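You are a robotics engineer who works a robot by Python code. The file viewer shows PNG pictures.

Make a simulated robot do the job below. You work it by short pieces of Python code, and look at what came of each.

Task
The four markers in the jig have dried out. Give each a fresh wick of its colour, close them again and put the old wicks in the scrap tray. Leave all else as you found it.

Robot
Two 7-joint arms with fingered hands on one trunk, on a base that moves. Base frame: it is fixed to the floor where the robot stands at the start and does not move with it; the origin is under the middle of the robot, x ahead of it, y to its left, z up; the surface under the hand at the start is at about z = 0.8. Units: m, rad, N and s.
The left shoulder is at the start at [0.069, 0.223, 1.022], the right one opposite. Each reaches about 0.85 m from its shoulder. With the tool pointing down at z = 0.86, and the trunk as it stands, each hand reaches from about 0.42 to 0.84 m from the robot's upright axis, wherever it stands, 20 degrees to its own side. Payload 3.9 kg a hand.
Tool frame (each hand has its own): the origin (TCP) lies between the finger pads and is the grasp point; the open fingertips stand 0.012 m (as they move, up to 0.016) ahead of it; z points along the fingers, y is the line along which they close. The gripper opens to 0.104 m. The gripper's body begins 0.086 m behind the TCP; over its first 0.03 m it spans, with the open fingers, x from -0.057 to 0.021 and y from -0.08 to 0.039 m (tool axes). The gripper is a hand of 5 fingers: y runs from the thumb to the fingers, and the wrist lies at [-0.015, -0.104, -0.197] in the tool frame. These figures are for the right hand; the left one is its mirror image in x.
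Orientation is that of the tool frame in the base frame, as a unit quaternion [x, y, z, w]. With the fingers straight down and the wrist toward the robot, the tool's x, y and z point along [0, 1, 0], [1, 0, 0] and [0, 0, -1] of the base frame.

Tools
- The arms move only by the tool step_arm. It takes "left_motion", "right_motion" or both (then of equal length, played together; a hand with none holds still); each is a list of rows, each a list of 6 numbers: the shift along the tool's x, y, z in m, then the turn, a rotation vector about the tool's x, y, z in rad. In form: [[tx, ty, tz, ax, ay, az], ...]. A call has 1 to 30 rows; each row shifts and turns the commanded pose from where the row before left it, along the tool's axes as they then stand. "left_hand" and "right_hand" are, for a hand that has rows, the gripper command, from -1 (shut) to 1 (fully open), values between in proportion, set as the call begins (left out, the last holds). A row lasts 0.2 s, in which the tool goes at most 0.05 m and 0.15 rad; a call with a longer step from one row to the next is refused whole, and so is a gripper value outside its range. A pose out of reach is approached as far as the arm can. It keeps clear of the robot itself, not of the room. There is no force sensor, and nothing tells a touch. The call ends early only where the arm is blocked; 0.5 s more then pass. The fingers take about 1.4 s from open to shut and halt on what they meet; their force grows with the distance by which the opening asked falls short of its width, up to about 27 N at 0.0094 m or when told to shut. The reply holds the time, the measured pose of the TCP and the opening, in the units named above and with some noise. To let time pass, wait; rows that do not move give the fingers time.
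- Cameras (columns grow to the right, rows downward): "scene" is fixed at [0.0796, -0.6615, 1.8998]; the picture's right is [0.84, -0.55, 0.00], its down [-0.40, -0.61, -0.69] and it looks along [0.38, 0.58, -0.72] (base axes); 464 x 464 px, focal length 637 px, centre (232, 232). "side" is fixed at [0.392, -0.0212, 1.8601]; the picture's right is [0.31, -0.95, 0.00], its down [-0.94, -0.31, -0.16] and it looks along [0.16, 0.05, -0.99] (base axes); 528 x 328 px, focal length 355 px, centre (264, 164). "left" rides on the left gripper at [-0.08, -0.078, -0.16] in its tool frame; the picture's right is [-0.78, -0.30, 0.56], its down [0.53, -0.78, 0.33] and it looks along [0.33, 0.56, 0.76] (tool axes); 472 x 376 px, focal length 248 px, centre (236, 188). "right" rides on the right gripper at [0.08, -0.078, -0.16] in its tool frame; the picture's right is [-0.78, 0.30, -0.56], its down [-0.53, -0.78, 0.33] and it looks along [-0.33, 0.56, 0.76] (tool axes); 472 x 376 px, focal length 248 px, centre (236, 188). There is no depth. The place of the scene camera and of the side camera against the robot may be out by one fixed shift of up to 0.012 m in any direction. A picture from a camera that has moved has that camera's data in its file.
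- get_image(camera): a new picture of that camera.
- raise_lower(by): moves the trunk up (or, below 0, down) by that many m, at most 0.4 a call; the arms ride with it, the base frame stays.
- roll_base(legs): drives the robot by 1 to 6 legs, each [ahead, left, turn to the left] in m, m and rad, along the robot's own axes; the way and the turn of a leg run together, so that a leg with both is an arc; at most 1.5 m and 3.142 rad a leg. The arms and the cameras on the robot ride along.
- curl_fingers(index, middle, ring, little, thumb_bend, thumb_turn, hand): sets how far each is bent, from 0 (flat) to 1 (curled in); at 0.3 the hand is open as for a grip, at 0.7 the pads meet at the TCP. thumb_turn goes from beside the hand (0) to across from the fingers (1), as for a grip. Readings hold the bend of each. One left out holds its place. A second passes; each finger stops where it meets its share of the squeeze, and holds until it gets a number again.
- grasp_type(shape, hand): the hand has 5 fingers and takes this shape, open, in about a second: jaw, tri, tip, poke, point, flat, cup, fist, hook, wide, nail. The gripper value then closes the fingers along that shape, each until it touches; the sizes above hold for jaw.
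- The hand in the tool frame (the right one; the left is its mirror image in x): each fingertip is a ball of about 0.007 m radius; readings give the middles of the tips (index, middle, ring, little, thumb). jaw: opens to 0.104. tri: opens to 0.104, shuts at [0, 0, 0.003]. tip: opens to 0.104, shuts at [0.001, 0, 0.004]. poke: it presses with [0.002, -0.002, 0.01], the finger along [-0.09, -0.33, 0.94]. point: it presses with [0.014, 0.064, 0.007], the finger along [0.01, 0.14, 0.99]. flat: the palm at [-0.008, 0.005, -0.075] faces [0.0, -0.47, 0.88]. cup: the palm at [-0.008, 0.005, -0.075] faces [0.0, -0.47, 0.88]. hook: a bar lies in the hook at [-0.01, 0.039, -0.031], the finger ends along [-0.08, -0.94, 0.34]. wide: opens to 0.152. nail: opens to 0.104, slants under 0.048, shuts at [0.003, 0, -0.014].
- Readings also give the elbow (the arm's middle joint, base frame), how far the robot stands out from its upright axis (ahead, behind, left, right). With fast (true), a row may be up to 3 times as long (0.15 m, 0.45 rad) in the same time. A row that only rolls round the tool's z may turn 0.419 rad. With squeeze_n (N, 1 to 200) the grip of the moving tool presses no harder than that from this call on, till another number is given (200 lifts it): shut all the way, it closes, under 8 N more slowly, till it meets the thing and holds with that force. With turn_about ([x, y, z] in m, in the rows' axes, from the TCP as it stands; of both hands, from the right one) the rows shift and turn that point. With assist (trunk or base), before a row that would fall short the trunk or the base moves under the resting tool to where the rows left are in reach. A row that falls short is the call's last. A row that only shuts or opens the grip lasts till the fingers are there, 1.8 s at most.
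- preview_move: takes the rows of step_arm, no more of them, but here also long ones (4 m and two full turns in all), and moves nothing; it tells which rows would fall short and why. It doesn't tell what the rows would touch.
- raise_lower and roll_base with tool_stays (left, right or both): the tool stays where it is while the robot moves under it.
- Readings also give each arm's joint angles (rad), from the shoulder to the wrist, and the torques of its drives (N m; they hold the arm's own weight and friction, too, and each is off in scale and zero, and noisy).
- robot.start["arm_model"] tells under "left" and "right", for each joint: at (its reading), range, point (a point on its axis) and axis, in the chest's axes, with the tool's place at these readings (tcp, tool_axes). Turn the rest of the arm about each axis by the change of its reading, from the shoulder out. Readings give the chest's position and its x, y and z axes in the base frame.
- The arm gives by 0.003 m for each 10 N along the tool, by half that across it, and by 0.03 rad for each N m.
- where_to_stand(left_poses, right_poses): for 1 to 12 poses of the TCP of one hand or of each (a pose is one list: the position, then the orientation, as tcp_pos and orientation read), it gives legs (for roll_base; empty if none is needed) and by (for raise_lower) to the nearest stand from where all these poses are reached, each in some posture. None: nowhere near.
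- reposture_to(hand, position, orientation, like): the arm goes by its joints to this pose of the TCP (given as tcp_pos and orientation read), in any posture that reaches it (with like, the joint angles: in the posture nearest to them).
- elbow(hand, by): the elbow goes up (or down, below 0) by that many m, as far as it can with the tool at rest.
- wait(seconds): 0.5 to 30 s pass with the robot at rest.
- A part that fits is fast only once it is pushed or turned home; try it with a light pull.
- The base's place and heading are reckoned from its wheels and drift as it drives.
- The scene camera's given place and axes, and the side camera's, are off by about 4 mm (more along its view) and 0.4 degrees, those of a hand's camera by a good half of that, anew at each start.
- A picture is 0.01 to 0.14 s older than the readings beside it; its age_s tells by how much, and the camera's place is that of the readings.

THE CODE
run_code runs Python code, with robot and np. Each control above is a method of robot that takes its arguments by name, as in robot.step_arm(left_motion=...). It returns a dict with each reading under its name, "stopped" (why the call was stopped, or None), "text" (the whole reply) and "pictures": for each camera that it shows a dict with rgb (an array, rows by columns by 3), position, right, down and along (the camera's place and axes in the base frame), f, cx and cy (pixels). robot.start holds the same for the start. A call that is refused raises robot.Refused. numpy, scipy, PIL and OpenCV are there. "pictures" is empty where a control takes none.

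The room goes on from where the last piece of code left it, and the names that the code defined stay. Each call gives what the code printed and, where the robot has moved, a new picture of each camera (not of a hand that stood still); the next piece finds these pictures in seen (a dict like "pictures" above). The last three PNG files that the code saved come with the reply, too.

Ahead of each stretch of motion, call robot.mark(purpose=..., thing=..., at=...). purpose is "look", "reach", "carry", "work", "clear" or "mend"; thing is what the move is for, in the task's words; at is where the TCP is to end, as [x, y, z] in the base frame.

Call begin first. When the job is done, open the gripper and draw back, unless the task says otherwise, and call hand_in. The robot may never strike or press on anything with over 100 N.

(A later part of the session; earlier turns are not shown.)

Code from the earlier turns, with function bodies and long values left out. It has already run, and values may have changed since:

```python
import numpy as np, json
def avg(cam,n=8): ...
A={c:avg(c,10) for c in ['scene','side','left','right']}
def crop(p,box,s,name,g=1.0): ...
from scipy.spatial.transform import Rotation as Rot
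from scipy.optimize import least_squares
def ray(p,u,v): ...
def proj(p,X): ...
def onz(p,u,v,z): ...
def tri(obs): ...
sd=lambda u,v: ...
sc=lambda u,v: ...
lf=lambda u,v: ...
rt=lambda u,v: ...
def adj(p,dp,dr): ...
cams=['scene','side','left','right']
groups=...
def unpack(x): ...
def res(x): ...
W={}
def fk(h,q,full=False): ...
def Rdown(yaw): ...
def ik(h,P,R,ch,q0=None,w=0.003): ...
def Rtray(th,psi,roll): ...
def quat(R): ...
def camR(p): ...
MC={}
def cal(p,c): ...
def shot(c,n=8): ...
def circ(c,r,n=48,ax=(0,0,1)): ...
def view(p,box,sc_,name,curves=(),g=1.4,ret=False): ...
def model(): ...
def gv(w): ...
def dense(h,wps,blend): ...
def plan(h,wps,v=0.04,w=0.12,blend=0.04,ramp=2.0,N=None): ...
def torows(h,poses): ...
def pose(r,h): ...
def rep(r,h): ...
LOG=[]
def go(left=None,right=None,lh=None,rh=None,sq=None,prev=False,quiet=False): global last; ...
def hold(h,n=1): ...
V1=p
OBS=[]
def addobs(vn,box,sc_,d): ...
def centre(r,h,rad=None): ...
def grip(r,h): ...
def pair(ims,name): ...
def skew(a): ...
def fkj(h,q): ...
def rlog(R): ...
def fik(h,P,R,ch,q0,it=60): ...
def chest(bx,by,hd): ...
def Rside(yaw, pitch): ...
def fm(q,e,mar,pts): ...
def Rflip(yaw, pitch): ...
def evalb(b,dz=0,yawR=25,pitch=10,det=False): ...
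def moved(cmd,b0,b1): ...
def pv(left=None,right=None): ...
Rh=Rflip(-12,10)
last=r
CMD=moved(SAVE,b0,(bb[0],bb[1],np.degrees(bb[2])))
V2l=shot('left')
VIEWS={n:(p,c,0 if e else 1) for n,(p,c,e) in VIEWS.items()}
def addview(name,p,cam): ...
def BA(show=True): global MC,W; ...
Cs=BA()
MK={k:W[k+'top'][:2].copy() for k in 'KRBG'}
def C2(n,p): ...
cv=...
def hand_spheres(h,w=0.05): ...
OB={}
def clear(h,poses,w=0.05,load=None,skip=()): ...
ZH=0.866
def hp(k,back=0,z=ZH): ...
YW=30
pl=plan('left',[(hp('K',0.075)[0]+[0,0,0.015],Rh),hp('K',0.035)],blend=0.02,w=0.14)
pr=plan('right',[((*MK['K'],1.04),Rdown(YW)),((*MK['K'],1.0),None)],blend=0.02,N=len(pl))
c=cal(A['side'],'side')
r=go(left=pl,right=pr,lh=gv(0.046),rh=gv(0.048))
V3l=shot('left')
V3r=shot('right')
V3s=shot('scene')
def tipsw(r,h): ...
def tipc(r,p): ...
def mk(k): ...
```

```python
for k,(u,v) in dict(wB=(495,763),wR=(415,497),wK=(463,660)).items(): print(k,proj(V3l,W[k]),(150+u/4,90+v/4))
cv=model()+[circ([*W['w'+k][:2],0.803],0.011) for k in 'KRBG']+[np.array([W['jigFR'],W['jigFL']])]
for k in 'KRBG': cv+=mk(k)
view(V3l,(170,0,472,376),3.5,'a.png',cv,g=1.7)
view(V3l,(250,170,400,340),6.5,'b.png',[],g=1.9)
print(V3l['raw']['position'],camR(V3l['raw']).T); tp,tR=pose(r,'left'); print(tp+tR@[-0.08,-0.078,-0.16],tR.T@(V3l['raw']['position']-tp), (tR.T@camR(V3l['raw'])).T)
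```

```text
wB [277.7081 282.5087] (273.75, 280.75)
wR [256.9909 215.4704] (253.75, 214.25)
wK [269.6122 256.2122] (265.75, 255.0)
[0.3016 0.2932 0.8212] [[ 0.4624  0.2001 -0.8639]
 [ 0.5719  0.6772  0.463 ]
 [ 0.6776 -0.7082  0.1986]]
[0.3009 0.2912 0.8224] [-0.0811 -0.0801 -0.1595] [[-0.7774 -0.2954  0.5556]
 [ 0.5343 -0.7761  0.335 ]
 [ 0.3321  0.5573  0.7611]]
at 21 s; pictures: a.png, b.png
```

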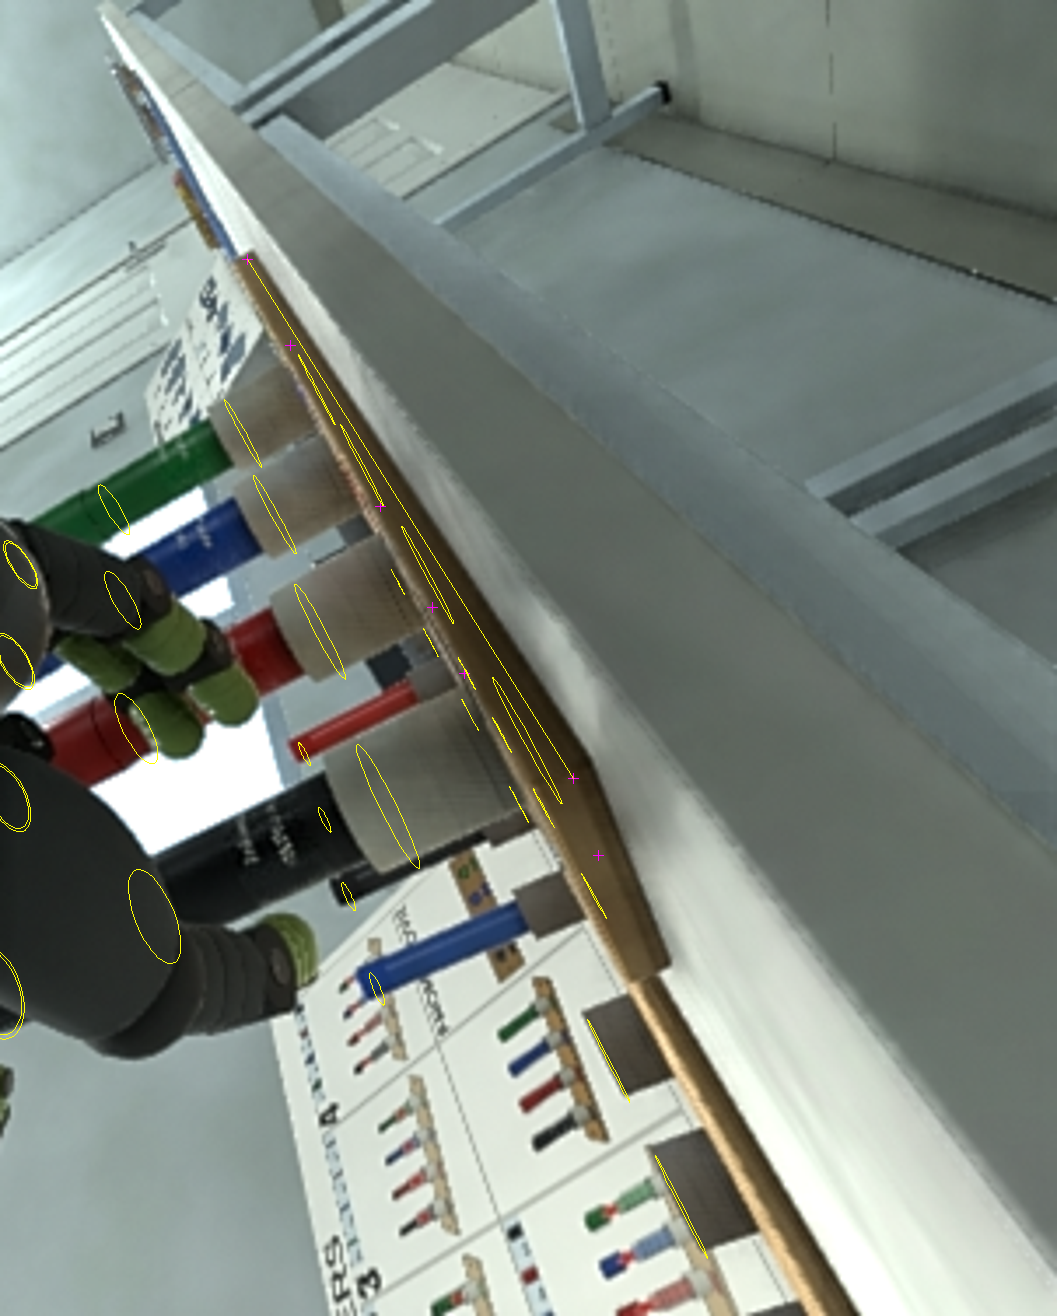

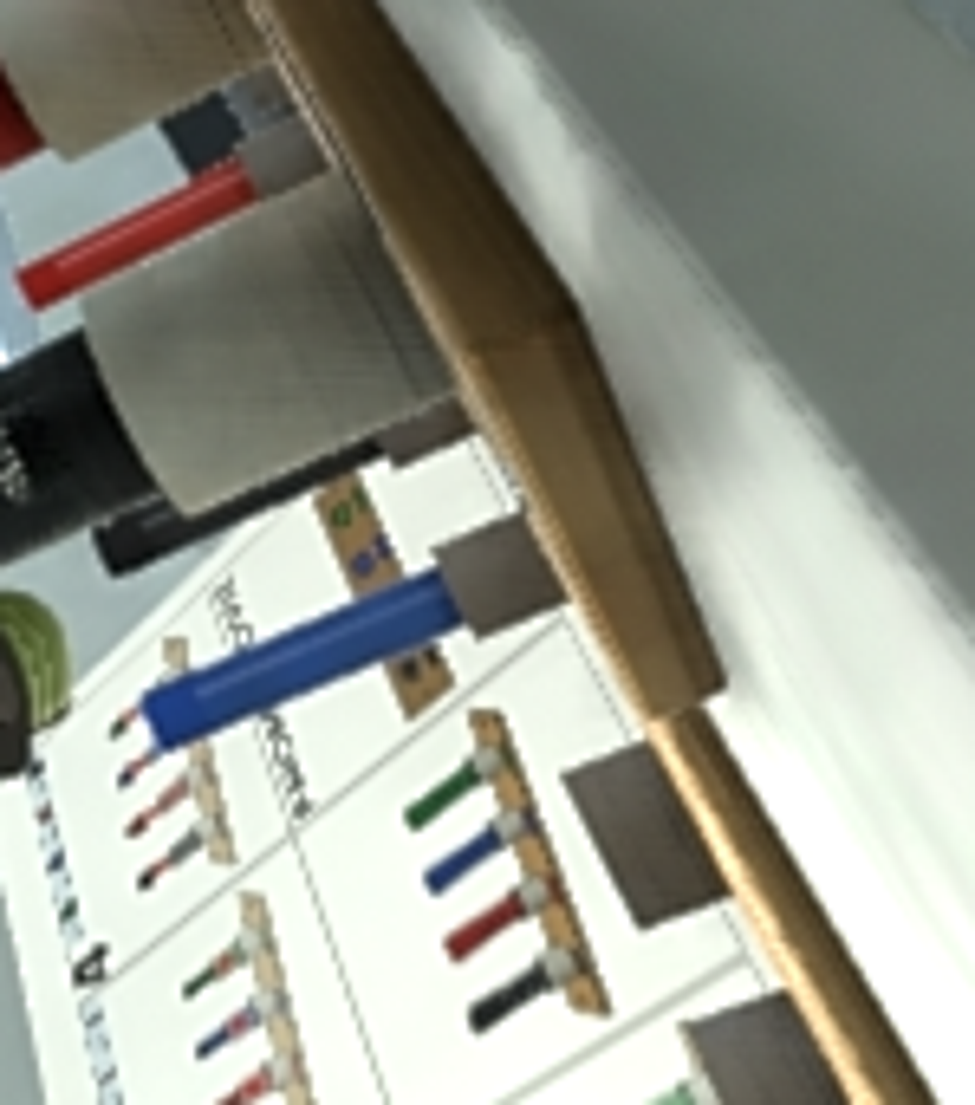

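```python
addview('V3l',V3l,'left'); addview('V3r',V3r,'right')
addobs('V3l',(0,0),1,dict(wB=(273.75,280.75),wR=(253.75,214.25),wK=(265.75,255.0),jigFL=(320.8,224.2),jigFR=(237.4,74.9),L4=(342.6,300.9)))
addobs('V3r',(60,130),4,dict(Ktop=(598,453),L4=(700,126),L3=(630,28),s1=(738,460),s4=(954,756),labK=(283,608),jigFL=(141,512)))
Rn=np.array([[-0.776,-0.2963,0.5565],[0.535,-0.7768,0.3322],[0.3338,0.5556,0.7615]]).T; Rn=Rot.from_matrix(Rn).as_matrix()
NOM={'left':(np.array([-0.08,-0.078,-0.16]),Rn),'right':(np.array([0.08,-0.078,-0.16]),np.diag([-1,1,1.])@Rn@np.diag([-1,1,1.]))}
def toolcam(h,P=np.zeros(3),R=np.eye(3)):
    Rc=R@NOM[h][1]; return dict(position=P+R@NOM[h][0],right=Rc[:,0],down=Rc[:,1],along=Rc[:,2],f=248.4,cx=236.,cy=188.)
TIPO={'left':(np.array(r['left_fingertips'])[[0,1,4]],np.array([(342,437),(281,474),(405,723)])/4+[150,90]),'right':(np.array(r['right_fingertips'])[[0,1,4]],np.array([(684,268),(749,309),(610,565)])/4+[60,130])}
for h in TIPO: print(h,TIPO[h][1]-proj(toolcam(h),TIPO[h][0]))
def BA(show=True):
    global MC,W
    vn=list(VIEWS); names=list(W); nv=len(vn)
    byv={n:([names.index(k) for m,k,u,v in OBS if m==n],np.array([[u,v] for m,k,u,v in OBS if m==n])) for n in vn}
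    def up(x):
        sh=x[:3]; mc=x[3:27].reshape(4,6); od=x[27:33].reshape(2,3); to=x[33:39].reshape(2,3); pv=x[39:39+6*nv].reshape(nv,6); X=x[39+6*nv:].reshape(-1,3); Cs={}
        for i,n in enumerate(vn):
            p,c,ep=VIEWS[n]; j=cams.index(c); Rc=camR(p)
            dp=Rc@mc[j,:3]+(sh if j<2 else pv[i,:3]); dr=Rc@mc[j,3:]+(0 if j<2 else pv[i,3:])
            o=od[ep:].sum(0); dp=dp+np.r_[o[:2],0]+np.cross([0,0,o[2]],p['position']); dr=dr+[0,0,o[2]]
            Cs[n]=adj(p,dp,dr)
        return sh,mc,od,to,pv,X,Cs
    def f(x):
        sh,mc,od,to,pv,X,Cs=up(x)
        r=[sh/0.007,(mc[:2,:3]/0.004).ravel(),(mc[:2,3:]/0.006).ravel(),(mc[2:,:3]/0.0016).ravel(),(mc[2:,3:]/0.004).ravel(),od[0]/0.002,od[1]/[0.004,0.004,0.006],(to/0.0015).ravel(),(pv[:,:3]/0.0012).ravel(),(pv[:,3:]/0.0025).ravel()]
        for n in vn:
            e=((proj(Cs[n],X[byv[n][0]])-byv[n][1])/0.45).ravel(); r.append(np.sign(e)*np.sqrt(2*(np.sqrt(1+e*e)-1)))
        for j,h in ((2,'left'),(3,'right')):
            c=toolcam(h); c=adj(c,camR(c)@mc[j,:3],camR(c)@mc[j,3:]); m=np.array([-1 if h=='left' else 1,1,1])
            r.append(((proj(c,TIPO[h][0]+to[[0,0,1]]*m)-TIPO[h][1])/0.9).ravel())
        for g in groups:
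            z=np.array([X[names.index(k),2] for k in g]); r.append((z-z.mean())/0.0003)
        return np.concatenate(r)
    s=least_squares(f,np.r_[np.zeros(39+6*nv),np.array([W[k] for k in names]).ravel()],x_scale=0.003)
    sh,mc,od,to,pv,X,Cs=up(s.x); print('cost',s.cost,'sh',sh,'od',od,'to',to); print(mc); print(pv[2:])
    for j,c in enumerate(cams):
        if j<2:
            p=VIEWS['A'+c][0]; q=Cs['A'+c]; Rc=camR(p)
            MC[c]=(Rc.T@(q['position']-p['position']),Rc.T@Rot.from_matrix(camR(q)@Rc.T).as_rotvec())
        else: MC[c]=(mc[j,:3],mc[j,3:])
    for k,Xk in zip(names,X):
        if show: print(k,Xk,np.round((Xk-W[k])*1e3,1),max(np.abs(proj(Cs[n],Xk)-[u,v]).max() for n,kk,u,v in OBS if kk==k).round(1))
        W[k]=Xk
    return Cs
Cs=BA()
```

```text
left [[-5.1972  0.3486]
 [-4.793   0.1181]
 [-4.7041 -2.0708]]
right [[-0.4905 -0.7099]
 [-0.7112 -0.6023]
 [-3.2968 -3.026 ]]
cost 258.77174179065037 sh [ 0.0003  0.0091 -0.0042] od [[-0.0002  0.0001  0.0003]
 [-0.0014 -0.0012 -0.0014]] to [[ 0.0002  0.0007 -0.0003]
 [ 0.0018  0.001   0.0005]]
[[ 0.0005 -0.0013  0.0012  0.0027  0.0064  0.0043]
 [-0.0021  0.0009  0.0013 -0.0018  0.0006  0.0017]
 [ 0.0037 -0.0022 -0.0038 -0.0041  0.0028 -0.002 ]
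 [ 0.0008 -0.0004 -0.001  -0.0006 -0.      0.0023]]
[[-0.0007 -0.0012  0.0011 -0.0012  0.0014  0.0009]
 [ 0.0006  0.0009  0.0012  0.0001  0.0002  0.0001]
 [ 0.0003 -0.     -0.0003 -0.0015 -0.0019 -0.0008]
 [-0.0002 -0.0005 -0.0004  0.0007 -0.0007 -0.0007]
 [-0.0001  0.0004 -0.0002  0.0006  0.0006  0.001 ]
 [-0.0002 -0.0001  0.0004  0.0009  0.001  -0.0013]
 [ 0.0002  0.0003 -0.0006  0.0012 -0.0001  0.0001]
 [-0.0003  0.0001 -0.0013 -0.0022  0.001   0.0025]
 [ 0.0004 -0.0002  0.0002  0.0003 -0.0014 -0.0015]]
Ktop [0.4904 0.1701 0.9706] [-1.5 -2.1  2.6] 0.8
Rtop [0.4979 0.0962 0.9706] [-1.7 -1.8  2.6] 1.8
Btop [0.5048 0.0214 0.9707] [-1.9 -1.4  2.6] 0.3
Gtop [ 0.5122 -0.0528  0.9708] [-2.1 -1.   2.6] 0.8
jsL [0.479  0.2095 0.8103] [-1.6 -2.4  3.6] 0.9
jsR [ 0.5088 -0.0941  0.8104] [-2.3 -0.9  3.6] 1.0
rsR [ 0.6917 -0.0713  0.8059] [-2.8 -1.6  2.8] 0.8
rsL [0.6486 0.3619 0.8059] [-2.  -3.2  2.7] 0.3
wB [0.7184 0.1147 0.9187] [-2.5 -2.2  2.4] 0.4
wK [0.7234 0.0605 0.9187] [-2.7 -2.   2.5] 0.5
wG [0.7287 0.0059 0.9187] [-2.8 -1.8  2.4] 0.5
wR [ 0.7337 -0.0485  0.9186] [-3.  -1.7  2.5] 0.4
L1 [0.6944 0.3454 0.8284] [ 0.2 -0.9 -2.5] 0.6
L2 [0.6995 0.2919 0.8284] [ 0.1 -1.1 -2.4] 0.8
L3 [0.7055 0.2384 0.8284] [ 0.1 -1.3 -2.5] 23.8
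L4 [0.7113 0.1841 0.8283] [ 0.2 -1.6 -2.6] 22.8
s1 [0.6292 0.1062 0.8173] [-2.4 -2.2  3.1] 0.5
s2 [0.6348 0.0517 0.8173] [-2.5 -1.9  3.1] 0.4
s3 [ 0.6401 -0.0027  0.8173] [-2.6 -1.7  3.1] 0.4
s4 [ 0.6455 -0.0574  0.8172] [-2.9 -1.5  3.1] 1.0
labK [0.4549 0.1664 0.8104] [-1.6 -2.2  3.7] 0.7
labG [ 0.4769 -0.0565  0.8104] [-2.1 -1.   3.6] 0.6
rackFR [ 0.6189 -0.0896  0.8059] [-2.7 -1.3  2.8] 0.5
rackBR [ 0.7659 -0.0751  0.8059] [-3.2 -1.7  2.8] 0.6
rackFL [0.5737 0.3637 0.8059] [-1.6 -3.   2.8] 0.8
jigFR [ 0.469  -0.1092  0.81  ] [-2.1 -0.6  3.6] 0.9
jigFL [0.4358 0.2159 0.8104] [-1.3 -2.4  3.9] 0.9
at 21 s; pictures: none, as the robot has not moved
```

```python
OBS=[(n,{'L4':'L3','L3':'L2'}.get(k,k) if n=='V3r' else k,u,v) for n,k,u,v in OBS]
def fuse(raw,h,rd):
    tp,tR=pose(rd,h); c=toolcam(h,tp,tR); q=dict(raw)
    Rm=Rot.from_matrix(np.array([camR(raw),camR(c)])).mean().as_matrix()
    q['position']=0.4*raw['position']+0.6*c['position']; q['right'],q['down'],q['along']=Rm.T; return q
for n,h,rd in [('Aleft','left',robot.start),('Aright','right',robot.start),('V1','left',LOG[0][1]),('V3l','left',r),('V3r','right',r)]:
    VIEWS[n]=(fuse(VIEWS[n][0],h,rd),)+VIEWS[n][1:]
Cs=BA()
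def shot(c,n=8):
    p=avg(c,n); raw={k:v for k,v in p.items() if k!='rgb'}
    if c in ('left','right'): raw=fuse(raw,c,last)
    q=cal(raw,c); q['rgb']=p['rgb']; q['raw']=raw; q['cam']=c
    if c in ('left','right'): q['tool']=cal(toolcam(c),c); q['tool']['rgb']=p['rgb']
    return q
```

```text
cost 80.19503100263984 sh [ 0.0002  0.0089 -0.0047] od [[ 0.0003  0.0005  0.0003]
 [-0.0014 -0.001  -0.0017]] to [[ 0.0003  0.0006 -0.0002]
 [ 0.0019  0.0008  0.0006]]
[[ 0.0006 -0.0013  0.0013  0.0027  0.006   0.0036]
 [-0.0021  0.0011  0.0014 -0.0022  0.0009  0.0011]
 [ 0.0039 -0.002  -0.004  -0.0035  0.0027 -0.0027]
 [ 0.0006 -0.0002 -0.0015 -0.0002  0.0002  0.0011]]
[[-0.0003 -0.0012  0.0013 -0.0011  0.0009  0.0008]
 [ 0.0004  0.0012  0.0008  0.      0.0006  0.    ]
 [ 0.0001  0.0002 -0.0004 -0.0013 -0.002  -0.0005]
 [-0.0004 -0.0006 -0.0004  0.0003 -0.0003 -0.0006]
 [-0.      0.0002 -0.0001  0.0005  0.0004  0.0007]
 [-0.0001 -0.0002  0.0005  0.0008  0.0011 -0.0015]
 [ 0.0004  0.0001 -0.0007  0.001  -0.     -0.0006]
 [-0.0001  0.0004 -0.0014 -0.0021  0.0013  0.0023]
 [-0.0001 -0.0002  0.0006  0.0004 -0.0015 -0.0002]]
Ktop [0.4902 0.1698 0.9709] [-0.3 -0.3  0.3] 0.9
Rtop [0.4976 0.096  0.9709] [-0.3 -0.2  0.3] 1.8
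Btop [0.5046 0.0212 0.971 ] [-0.2 -0.2  0.3] 0.3
Gtop [ 0.512  -0.053   0.9711] [-0.2 -0.2  0.3] 0.7
jsL [0.4787 0.209  0.8109] [-0.3 -0.5  0.5] 0.9
jsR [ 0.5086 -0.0943  0.8109] [-0.2 -0.2  0.5] 1.0
rsR [ 0.6912 -0.0714  0.8066] [-0.4 -0.1  0.7] 0.8
rsL [0.6479 0.3611 0.8066] [-0.6 -0.8  0.7] 0.2
wB [0.7178 0.1144 0.9193] [-0.6 -0.2  0.5] 0.5
wK [0.7229 0.0603 0.9192] [-0.6 -0.2  0.5] 0.4
wG [0.7282 0.0058 0.9192] [-0.5 -0.1  0.5] 0.5
wR [ 0.7332 -0.0485  0.9192] [-0.5 -0.1  0.5] 0.5
L1 [0.6938 0.3447 0.8288] [-0.6 -0.7  0.4] 0.6
L2 [0.699  0.2918 0.8288] [-0.6 -0.1  0.4] 1.0
L3 [0.7047 0.2375 0.8288] [-0.7 -0.9  0.4] 0.7
L4 [0.7109 0.1834 0.8288] [-0.4 -0.7  0.5] 0.7
s1 [0.6288 0.1059 0.8179] [-0.4 -0.3  0.6] 0.4
s2 [0.6344 0.0515 0.8179] [-0.4 -0.2  0.6] 0.5
s3 [ 0.6398 -0.0029  0.8179] [-0.4 -0.2  0.6] 0.4
s4 [ 0.6451 -0.0575  0.8178] [-0.3 -0.1  0.6] 0.5
labK [0.4547 0.1661 0.811 ] [-0.2 -0.4  0.5] 0.6
labG [ 0.4767 -0.0567  0.811 ] [-0.2 -0.2  0.5] 0.6
rackFR [ 0.6186 -0.0897  0.8066] [-0.3 -0.1  0.7] 0.5
rackBR [ 0.7654 -0.0751  0.8066] [-0.5 -0.1  0.7] 0.5
rackFL [0.5732 0.3629 0.8066] [-0.5 -0.8  0.7] 0.8
jigFR [ 0.4688 -0.1094  0.8106] [-0.2 -0.2  0.5] 0.9
jigFL [0.4356 0.2154 0.811 ] [-0.2 -0.5  0.5] 1.0
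at 21 s; pictures: none, as the robot has not moved
```

```python
MK={k:W[k+'top'][:2].copy() for k in 'KRBG'}
for k in 'KRBG': OB['m'+k]=(*MK[k],0.0137,0.971); OB['sock'+k]=(*MK[k],0.0172,0.849); OB['w'+k]=(*W['w'+k][:2],0.008,0.919)
CMD['left'][0]=CMD['left'][0]+[-0.0017,0.0002,0.0012]; CMD['right'][0]=CMD['right'][0]+[0.0005,-0.0006,0.0014]
ZH=0.870
def hp(k,back=0): return (np.r_[MK[k],ZH]-(back+0.003)*Rh[:,2],Rh)
def mk(k): return [circ([*MK[k],0.811],0.0172),circ([*MK[k],0.849],0.0172),circ([*MK[k],0.9175],0.0132),circ([*MK[k],0.971],0.012)]
pl=plan('left',[hp('K')],v=0.02); pr=plan('right',[((*MK['K'],0.957),None)],v=0.02)
go(left=pl,right=pr,quiet=True)
r=go(left=hold('left'),right=hold('right'),lh=-1,rh=-1); grip(r,'right')
G0=shot('right'); L0=shot('left')
view(G0,(100,150,300,330),5,'a.png',mk('K'),g=1.8)
view(L0,(150,150,350,330),5,'b.png',mk('K'),g=1.8)
```

```text
left t 24.1 pos [0.4892 0.1684 0.8715] err mm [ 1.9 -2.1  1. ] rot mrad [-8.  4.  4.] w 0.0151 stop None
   tips [[-10.7, 15.4, 3.4], [9.3, 15.3, 3.9], [0.6, -17.9, 2.9]] q [1.405, 0.761, -1.464, 2.028, 0.452, -0.169, -0.639] tau [12.42, 2.56, 6.79, 2.04, -0.13, 0.45, -0.1]
right t 24.1 pos [0.4913 0.1682 0.9578] err mm [ 1.1 -1.6  0.8] rot mrad [-1. -2. -3.] w 0.0184 stop None
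   tips [[9.0, 17.2, 3.5], [-8.8, 15.3, 3.8], [0.0, -17.7, 3.7]] q [1.892, 0.452, -1.283, 1.805, -1.97, 1.574, -2.086] tau [15.33, 0.1, 8.07, -1.01, -0.76, -0.44, 0.11]
   centre in tool mm [1.8 0.4] dia 22.5 world [0.4897 0.1716 0.957 ]
at 24 s; pictures: scene, right, left, side, a.png, b.png
```

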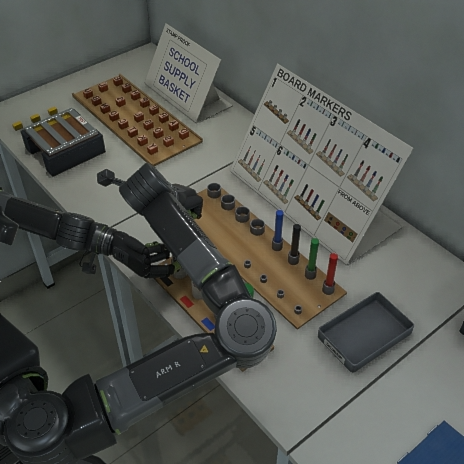

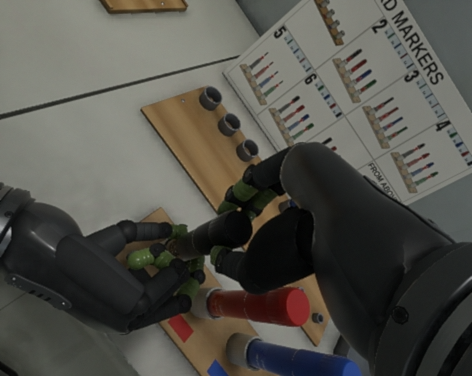

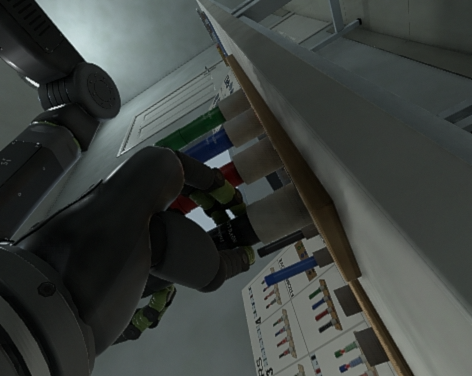

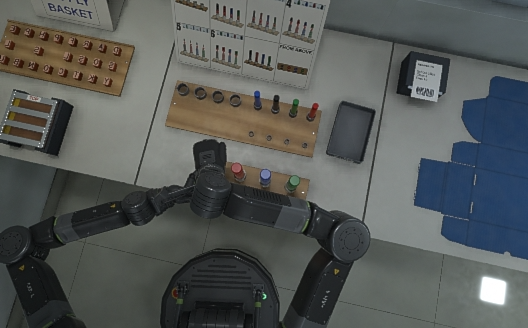

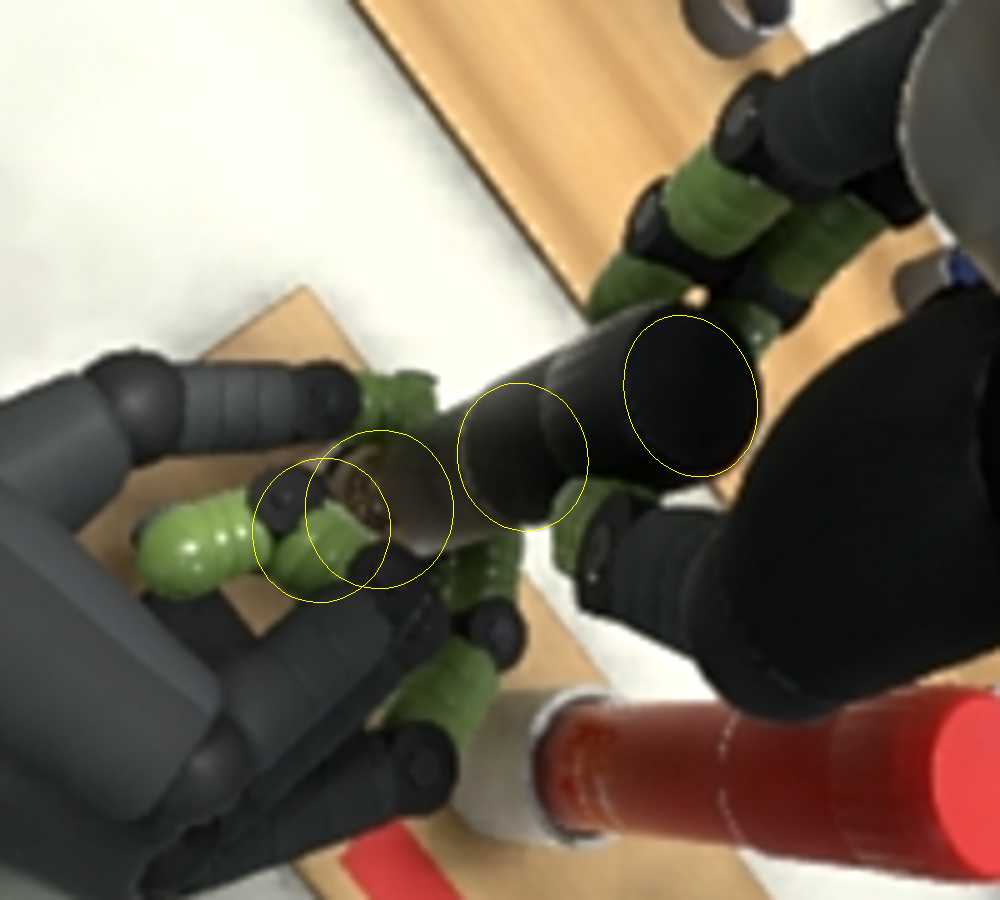

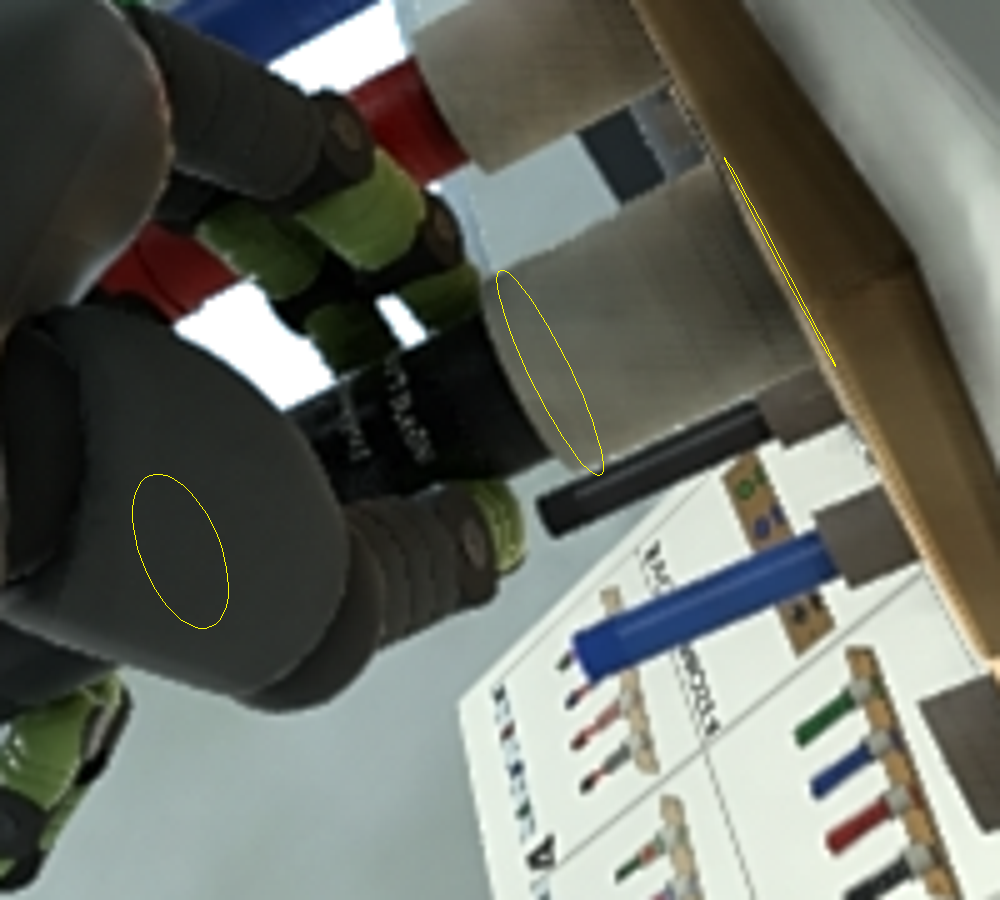

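```python
robot.mark(purpose="work",thing="cap of the black marker",at=[*MK['K'],0.977])
r=go(right=plan('right',[((*MK['K'],0.977),None)],v=0.005,ramp=0)); grip(r,'right'); rep(r,'left')
G1=shot('right'); L1=shot('left')
view(G1,(100,150,300,330),5,'a.png',[],g=2.0)
pair([view(q,(190,170,300,300),5,'',[],g=2.0,ret=True) for q in (L0,L1)],'b.png')
```

```text
right t 25.4 pos [0.4903 0.1689 0.9776] err mm [ 0.1 -0.9  0.6] rot mrad [-1. -2. -3.] w 0.0164 stop None
   tips [[9.5, 17.2, 3.2], [-9.4, 13.7, 4.2], [0.0, -17.7, 3.7]] q [1.925, 0.438, -1.264, 1.772, -1.937, 1.595, -2.107] tau [15.48, -1.25, 7.76, -1.21, -0.56, -0.28, 0.14]
   centre in tool mm [2.9 0.3] dia 22.4 world [0.489  0.1725 0.977 ]
left t 25.4 pos [0.4888 0.1684 0.8716] err mm [ 1.5 -2.1  1.1] rot mrad [-9.  4.  3.] w 0.0147 stop None
   tips [[-9.5, 14.9, 5.2], [9.3, 15.3, 3.9], [0.3, -17.7, 3.4]] q [1.403, 0.761, -1.464, 2.028, 0.452, -0.169, -0.639] tau [12.8, 3.31, 6.06, 1.76, -0.06, 0.14, -0.09]
at 25 s; pictures: scene, right, side, a.png, b.png
```

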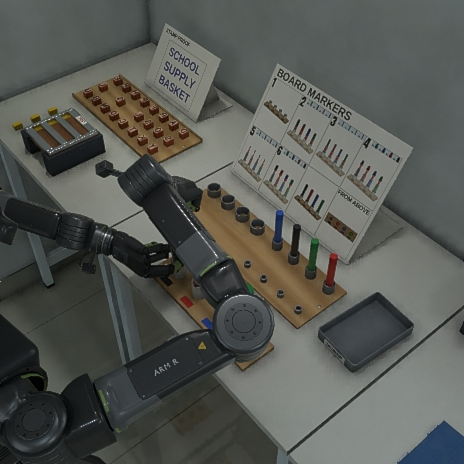

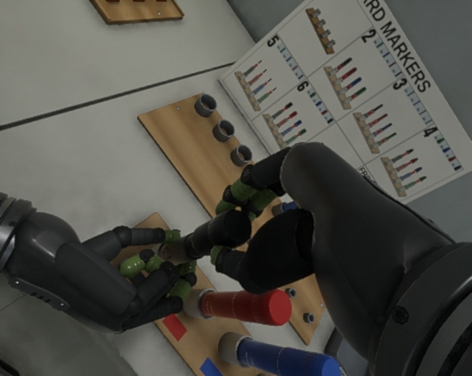

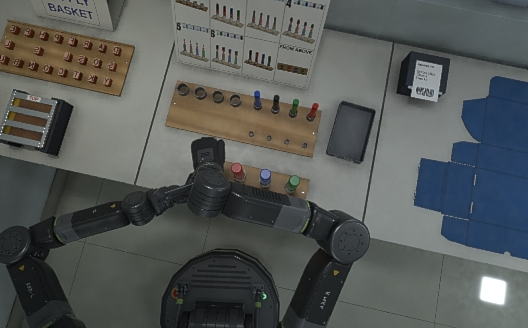

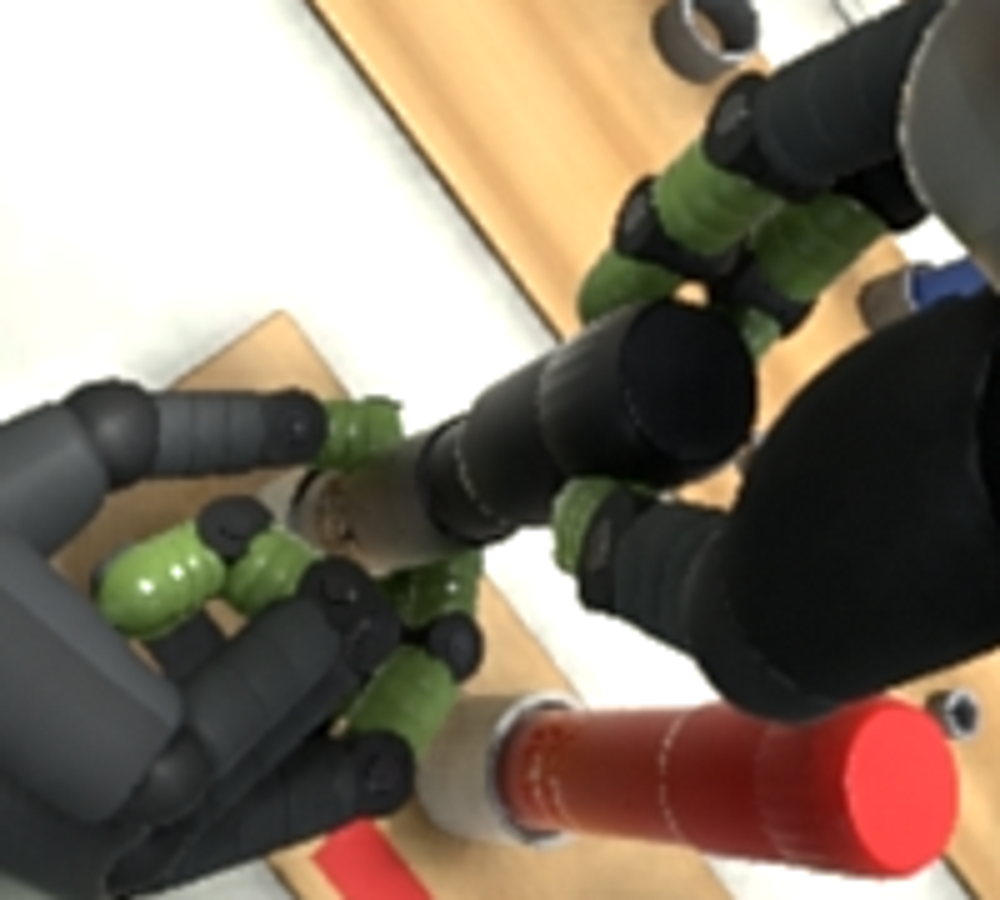

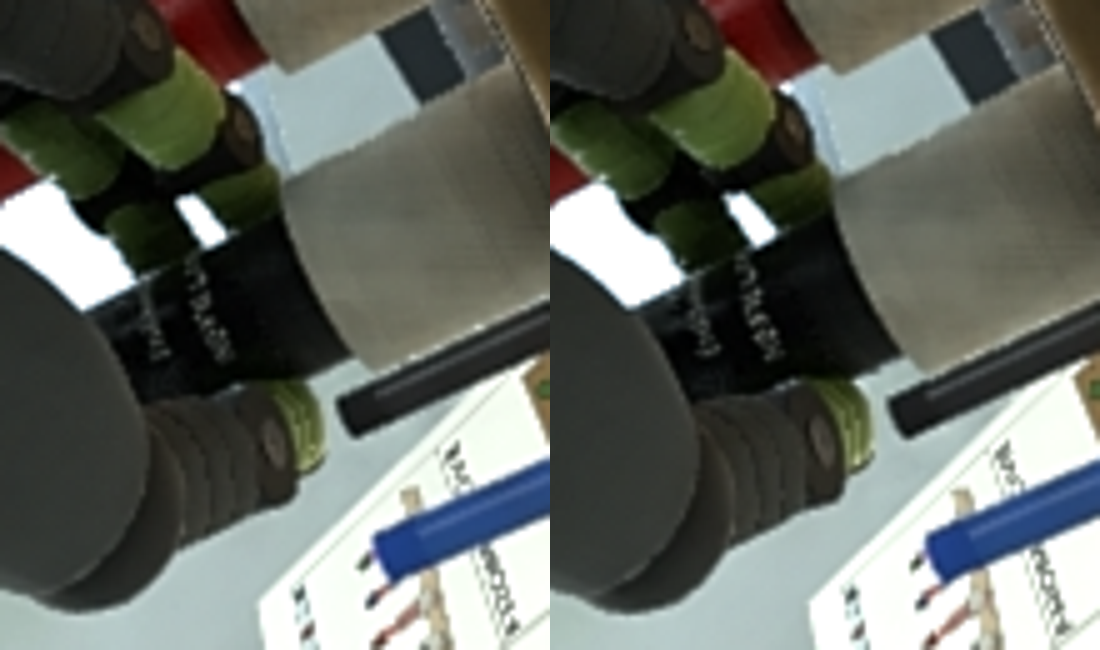

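```python
G1=shot('right',30)
c0=np.array([0.4900,0.1712])
view(G1,(165,200,255,280),12,'a.png',[],g=3.0)
view(G1,(165,200,255,280),12,'b.png',[circ([*c0,z],rr) for z,rr in [(0.9175,0.0115),(0.9375,0.013),(0.991,0.012)]],g=3.0)
```

```text
at 25 s; pictures: a.png, b.png
```

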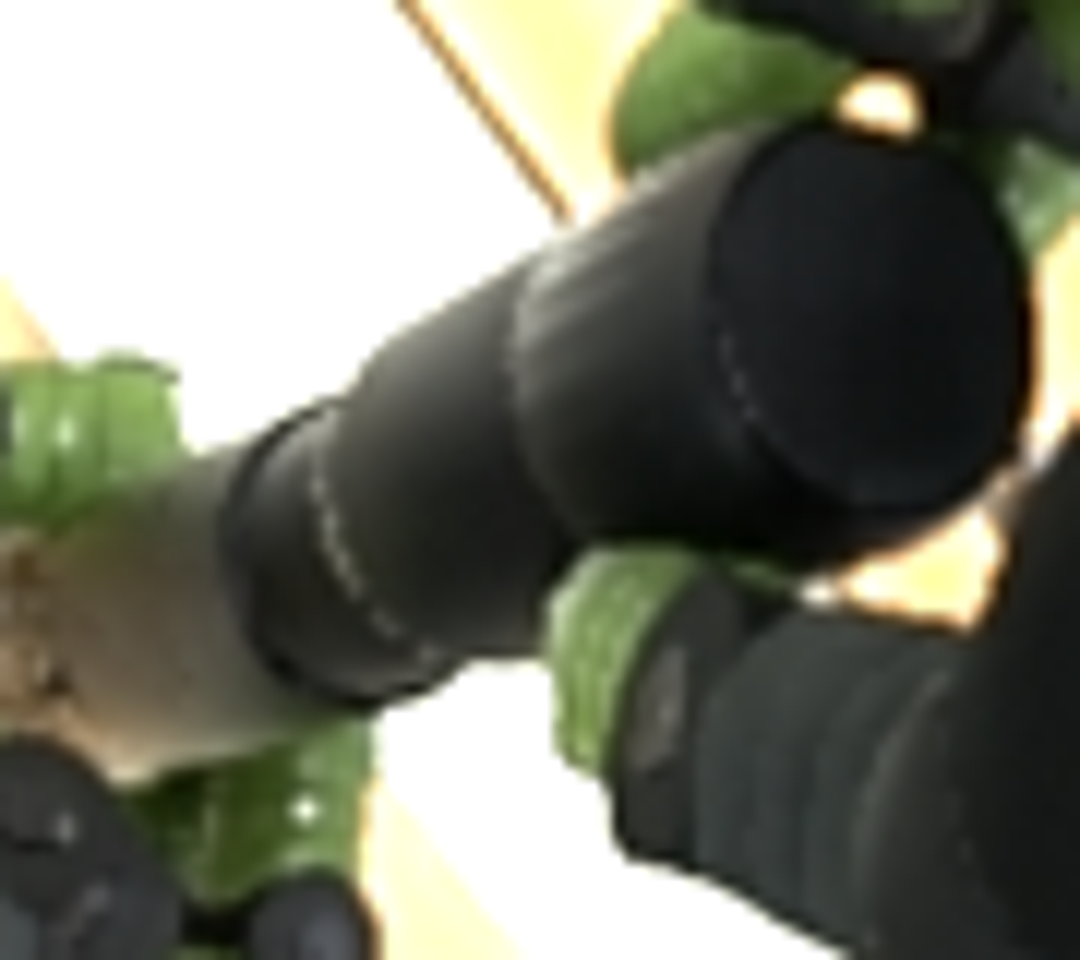

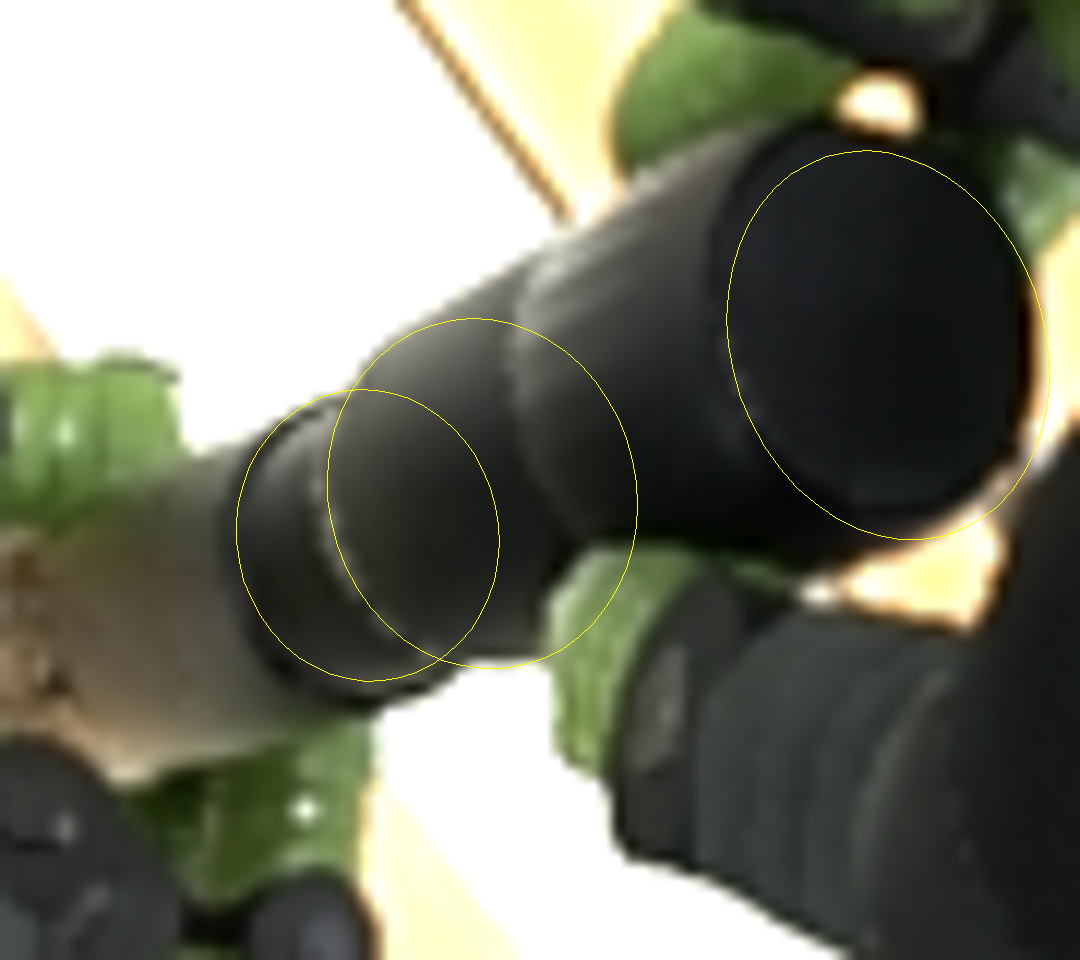

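```python
r=go(right=plan('right',[((*MK['K'],1.022),None)],v=0.02)); grip(r,'right')
G2=shot('right',30)
view(G2,(150,200,255,290),11,'a.png',[],g=2.6)
```

```text
right t 26.8 pos [0.49   0.1696 1.0207] err mm [-0.2 -0.2 -1.3] rot mrad [-3. -1. -3.] w 0.0167 stop None
   tips [[8.5, 17.0, 3.3], [-8.8, 13.6, 2.8], [0.0, -17.7, 3.7]] q [2.002, 0.41, -1.223, 1.695, -1.873, 1.646, -2.152] tau [14.89, -1.04, 7.99, -1.04, -0.53, -0.36, 0.06]
   centre in tool mm [ 2.9 -0. ] dia 21.8 world [0.4887 0.1723 1.022 ]
at 27 s; pictures: scene, right, side, a.png
```

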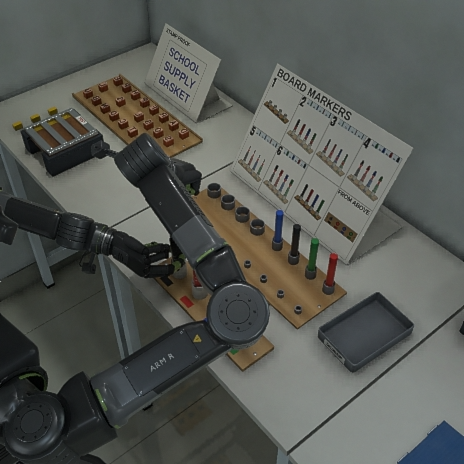

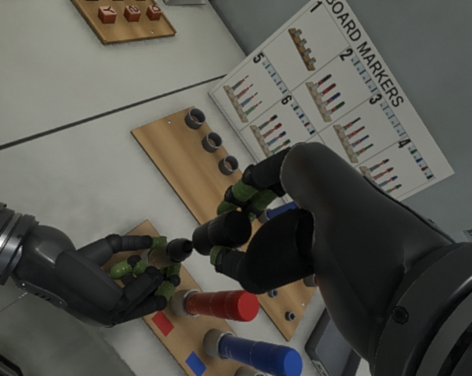

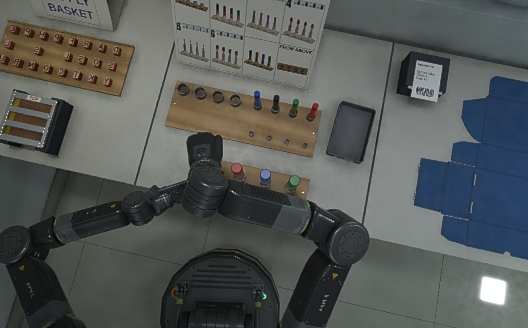

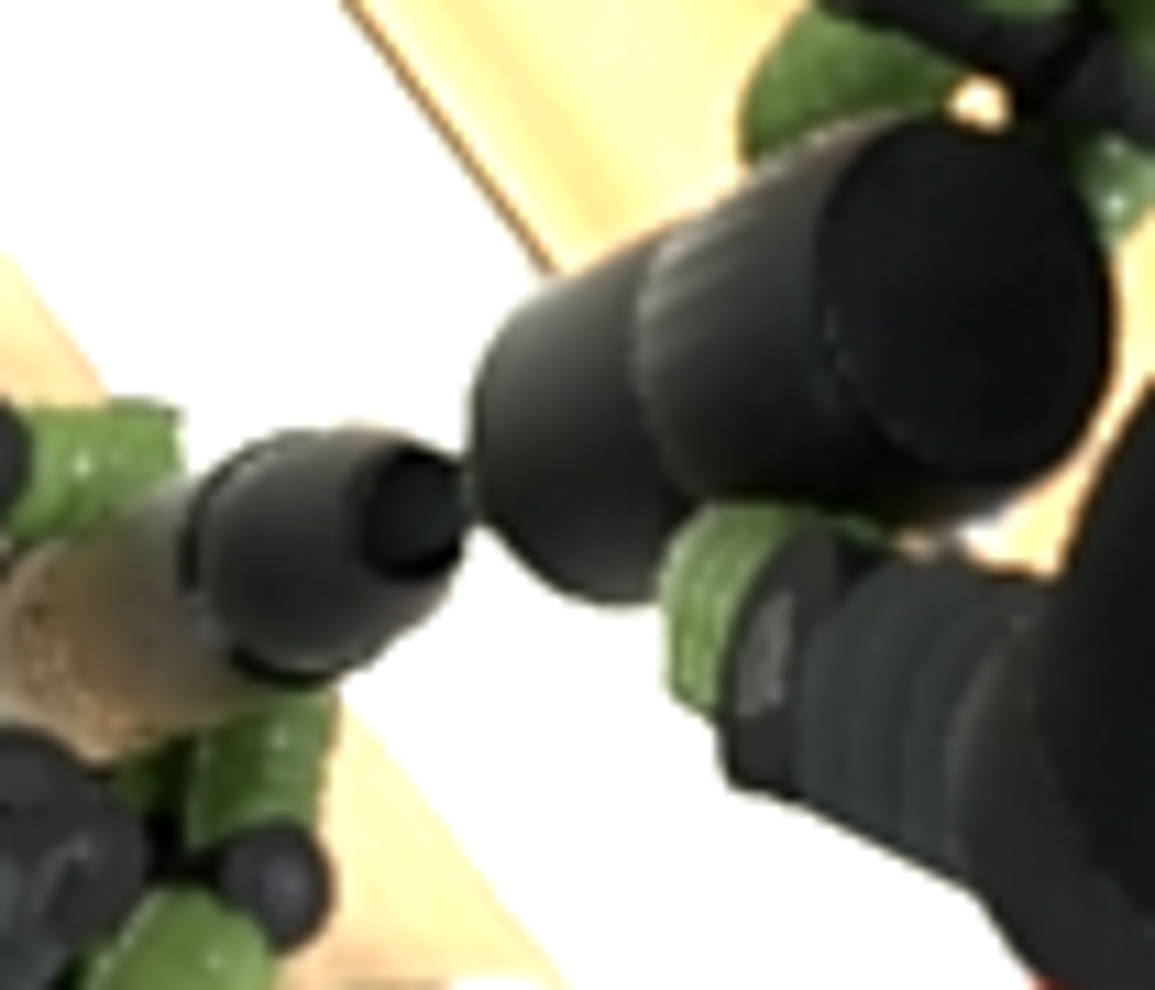

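```python
view(G2,(150,215,215,280),16,'a.png',[circ([0.4898,0.1712,z],rr) for z,rr in [(0.9165,0.012),(0.935,0.0105),(0.95,0.007),(0.962,0.004)]],g=2.6)
PCAP=np.array([0.640,0.212]); ZR=0.8066
OB['mK']=(*MK['K'],0.012,0.963)
pr=plan('right',[((0.60,0.2,1.022),Rdown(YW)),((*PCAP,0.93),None),((*PCAP,0.8555),None)],blend=[0.06,0.04])+[(np.r_[PCAP,z],Rdown(YW)) for z in (0.85,0.846)]
clear('right',pr,0.027,load=(0.04,0.013)); go(right=pr,prev=True)
```

```text
right 11 rows; nearest: [('table', -1, 'row', 10, 's', 91), ('mK', 13, 'row', 0, 's', 91), ('L3', 28, 'row', 10, 's', 10), ('L4', 34, 'row', 10, 's', 10)]
11 rows: every row is in reach
right fingertips at the last pose, as now bent (base frame): [[0.65, 0.228, 0.842], [0.656, 0.211, 0.843], [0.649, 0.188, 0.912], [0.654, 0.177, 0.916], [0.624, 0.203, 0.843]]
at 27 s; pictures: scene, side, a.png
```

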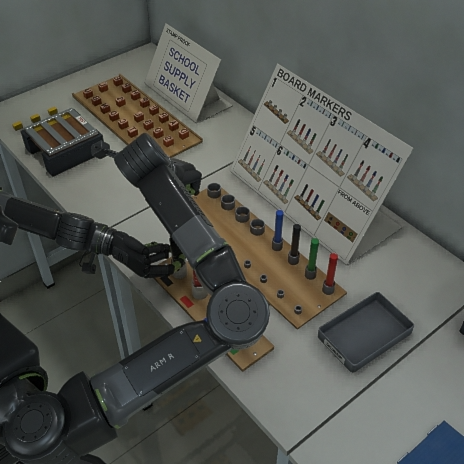

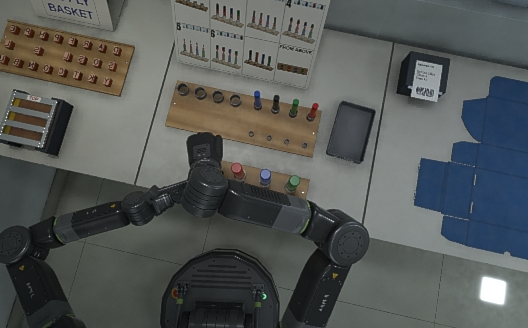

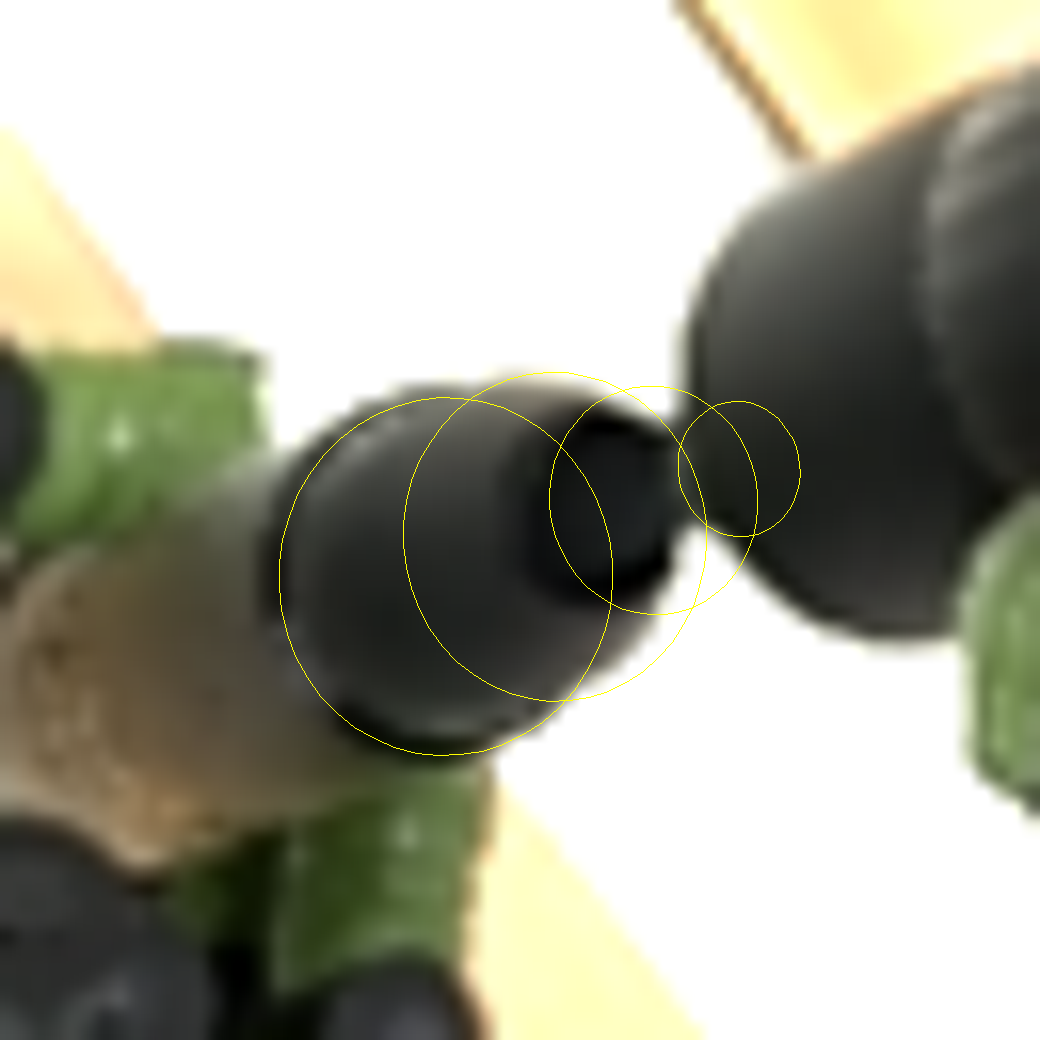

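```python
robot.mark(purpose="carry",thing="cap of the black marker",at=[*PCAP,0.846])
r=go(right=pr); grip(r,'right')
G3=shot('right',12); S3=shot('scene')
tp,tR=CMD['right']; cc=tp+tR@[0.0025,0,0]
view(G3,(150,170,290,300),7,'a.png',[circ([*cc[:2],ZR],0.013)]+model(),g=2.0)
view(S3,(140,150,260,280),7,'b.png',[circ([*cc[:2],ZR],0.013)],g=2.0)
```

```text
right t 29.4 pos [0.6391 0.2114 0.8474] err mm [-0.9 -0.6  1.4] rot mrad [ 0.  0. -2.] w 0.0166 stop None
   tips [[8.5, 17.0, 3.3], [-9.4, 13.3, 4.4], [0.0, -17.7, 3.7]] q [1.714, 0.262, -1.374, 1.166, -2.098, 1.196, -2.45] tau [18.74, -0.38, 8.01, 0.83, -0.35, -0.42, 0.14]
   centre in tool mm [2.7 0. ] dia 21.9 world [0.6387 0.2143 0.846 ]
at 29 s; pictures: scene, right, side, a.png, b.png
```

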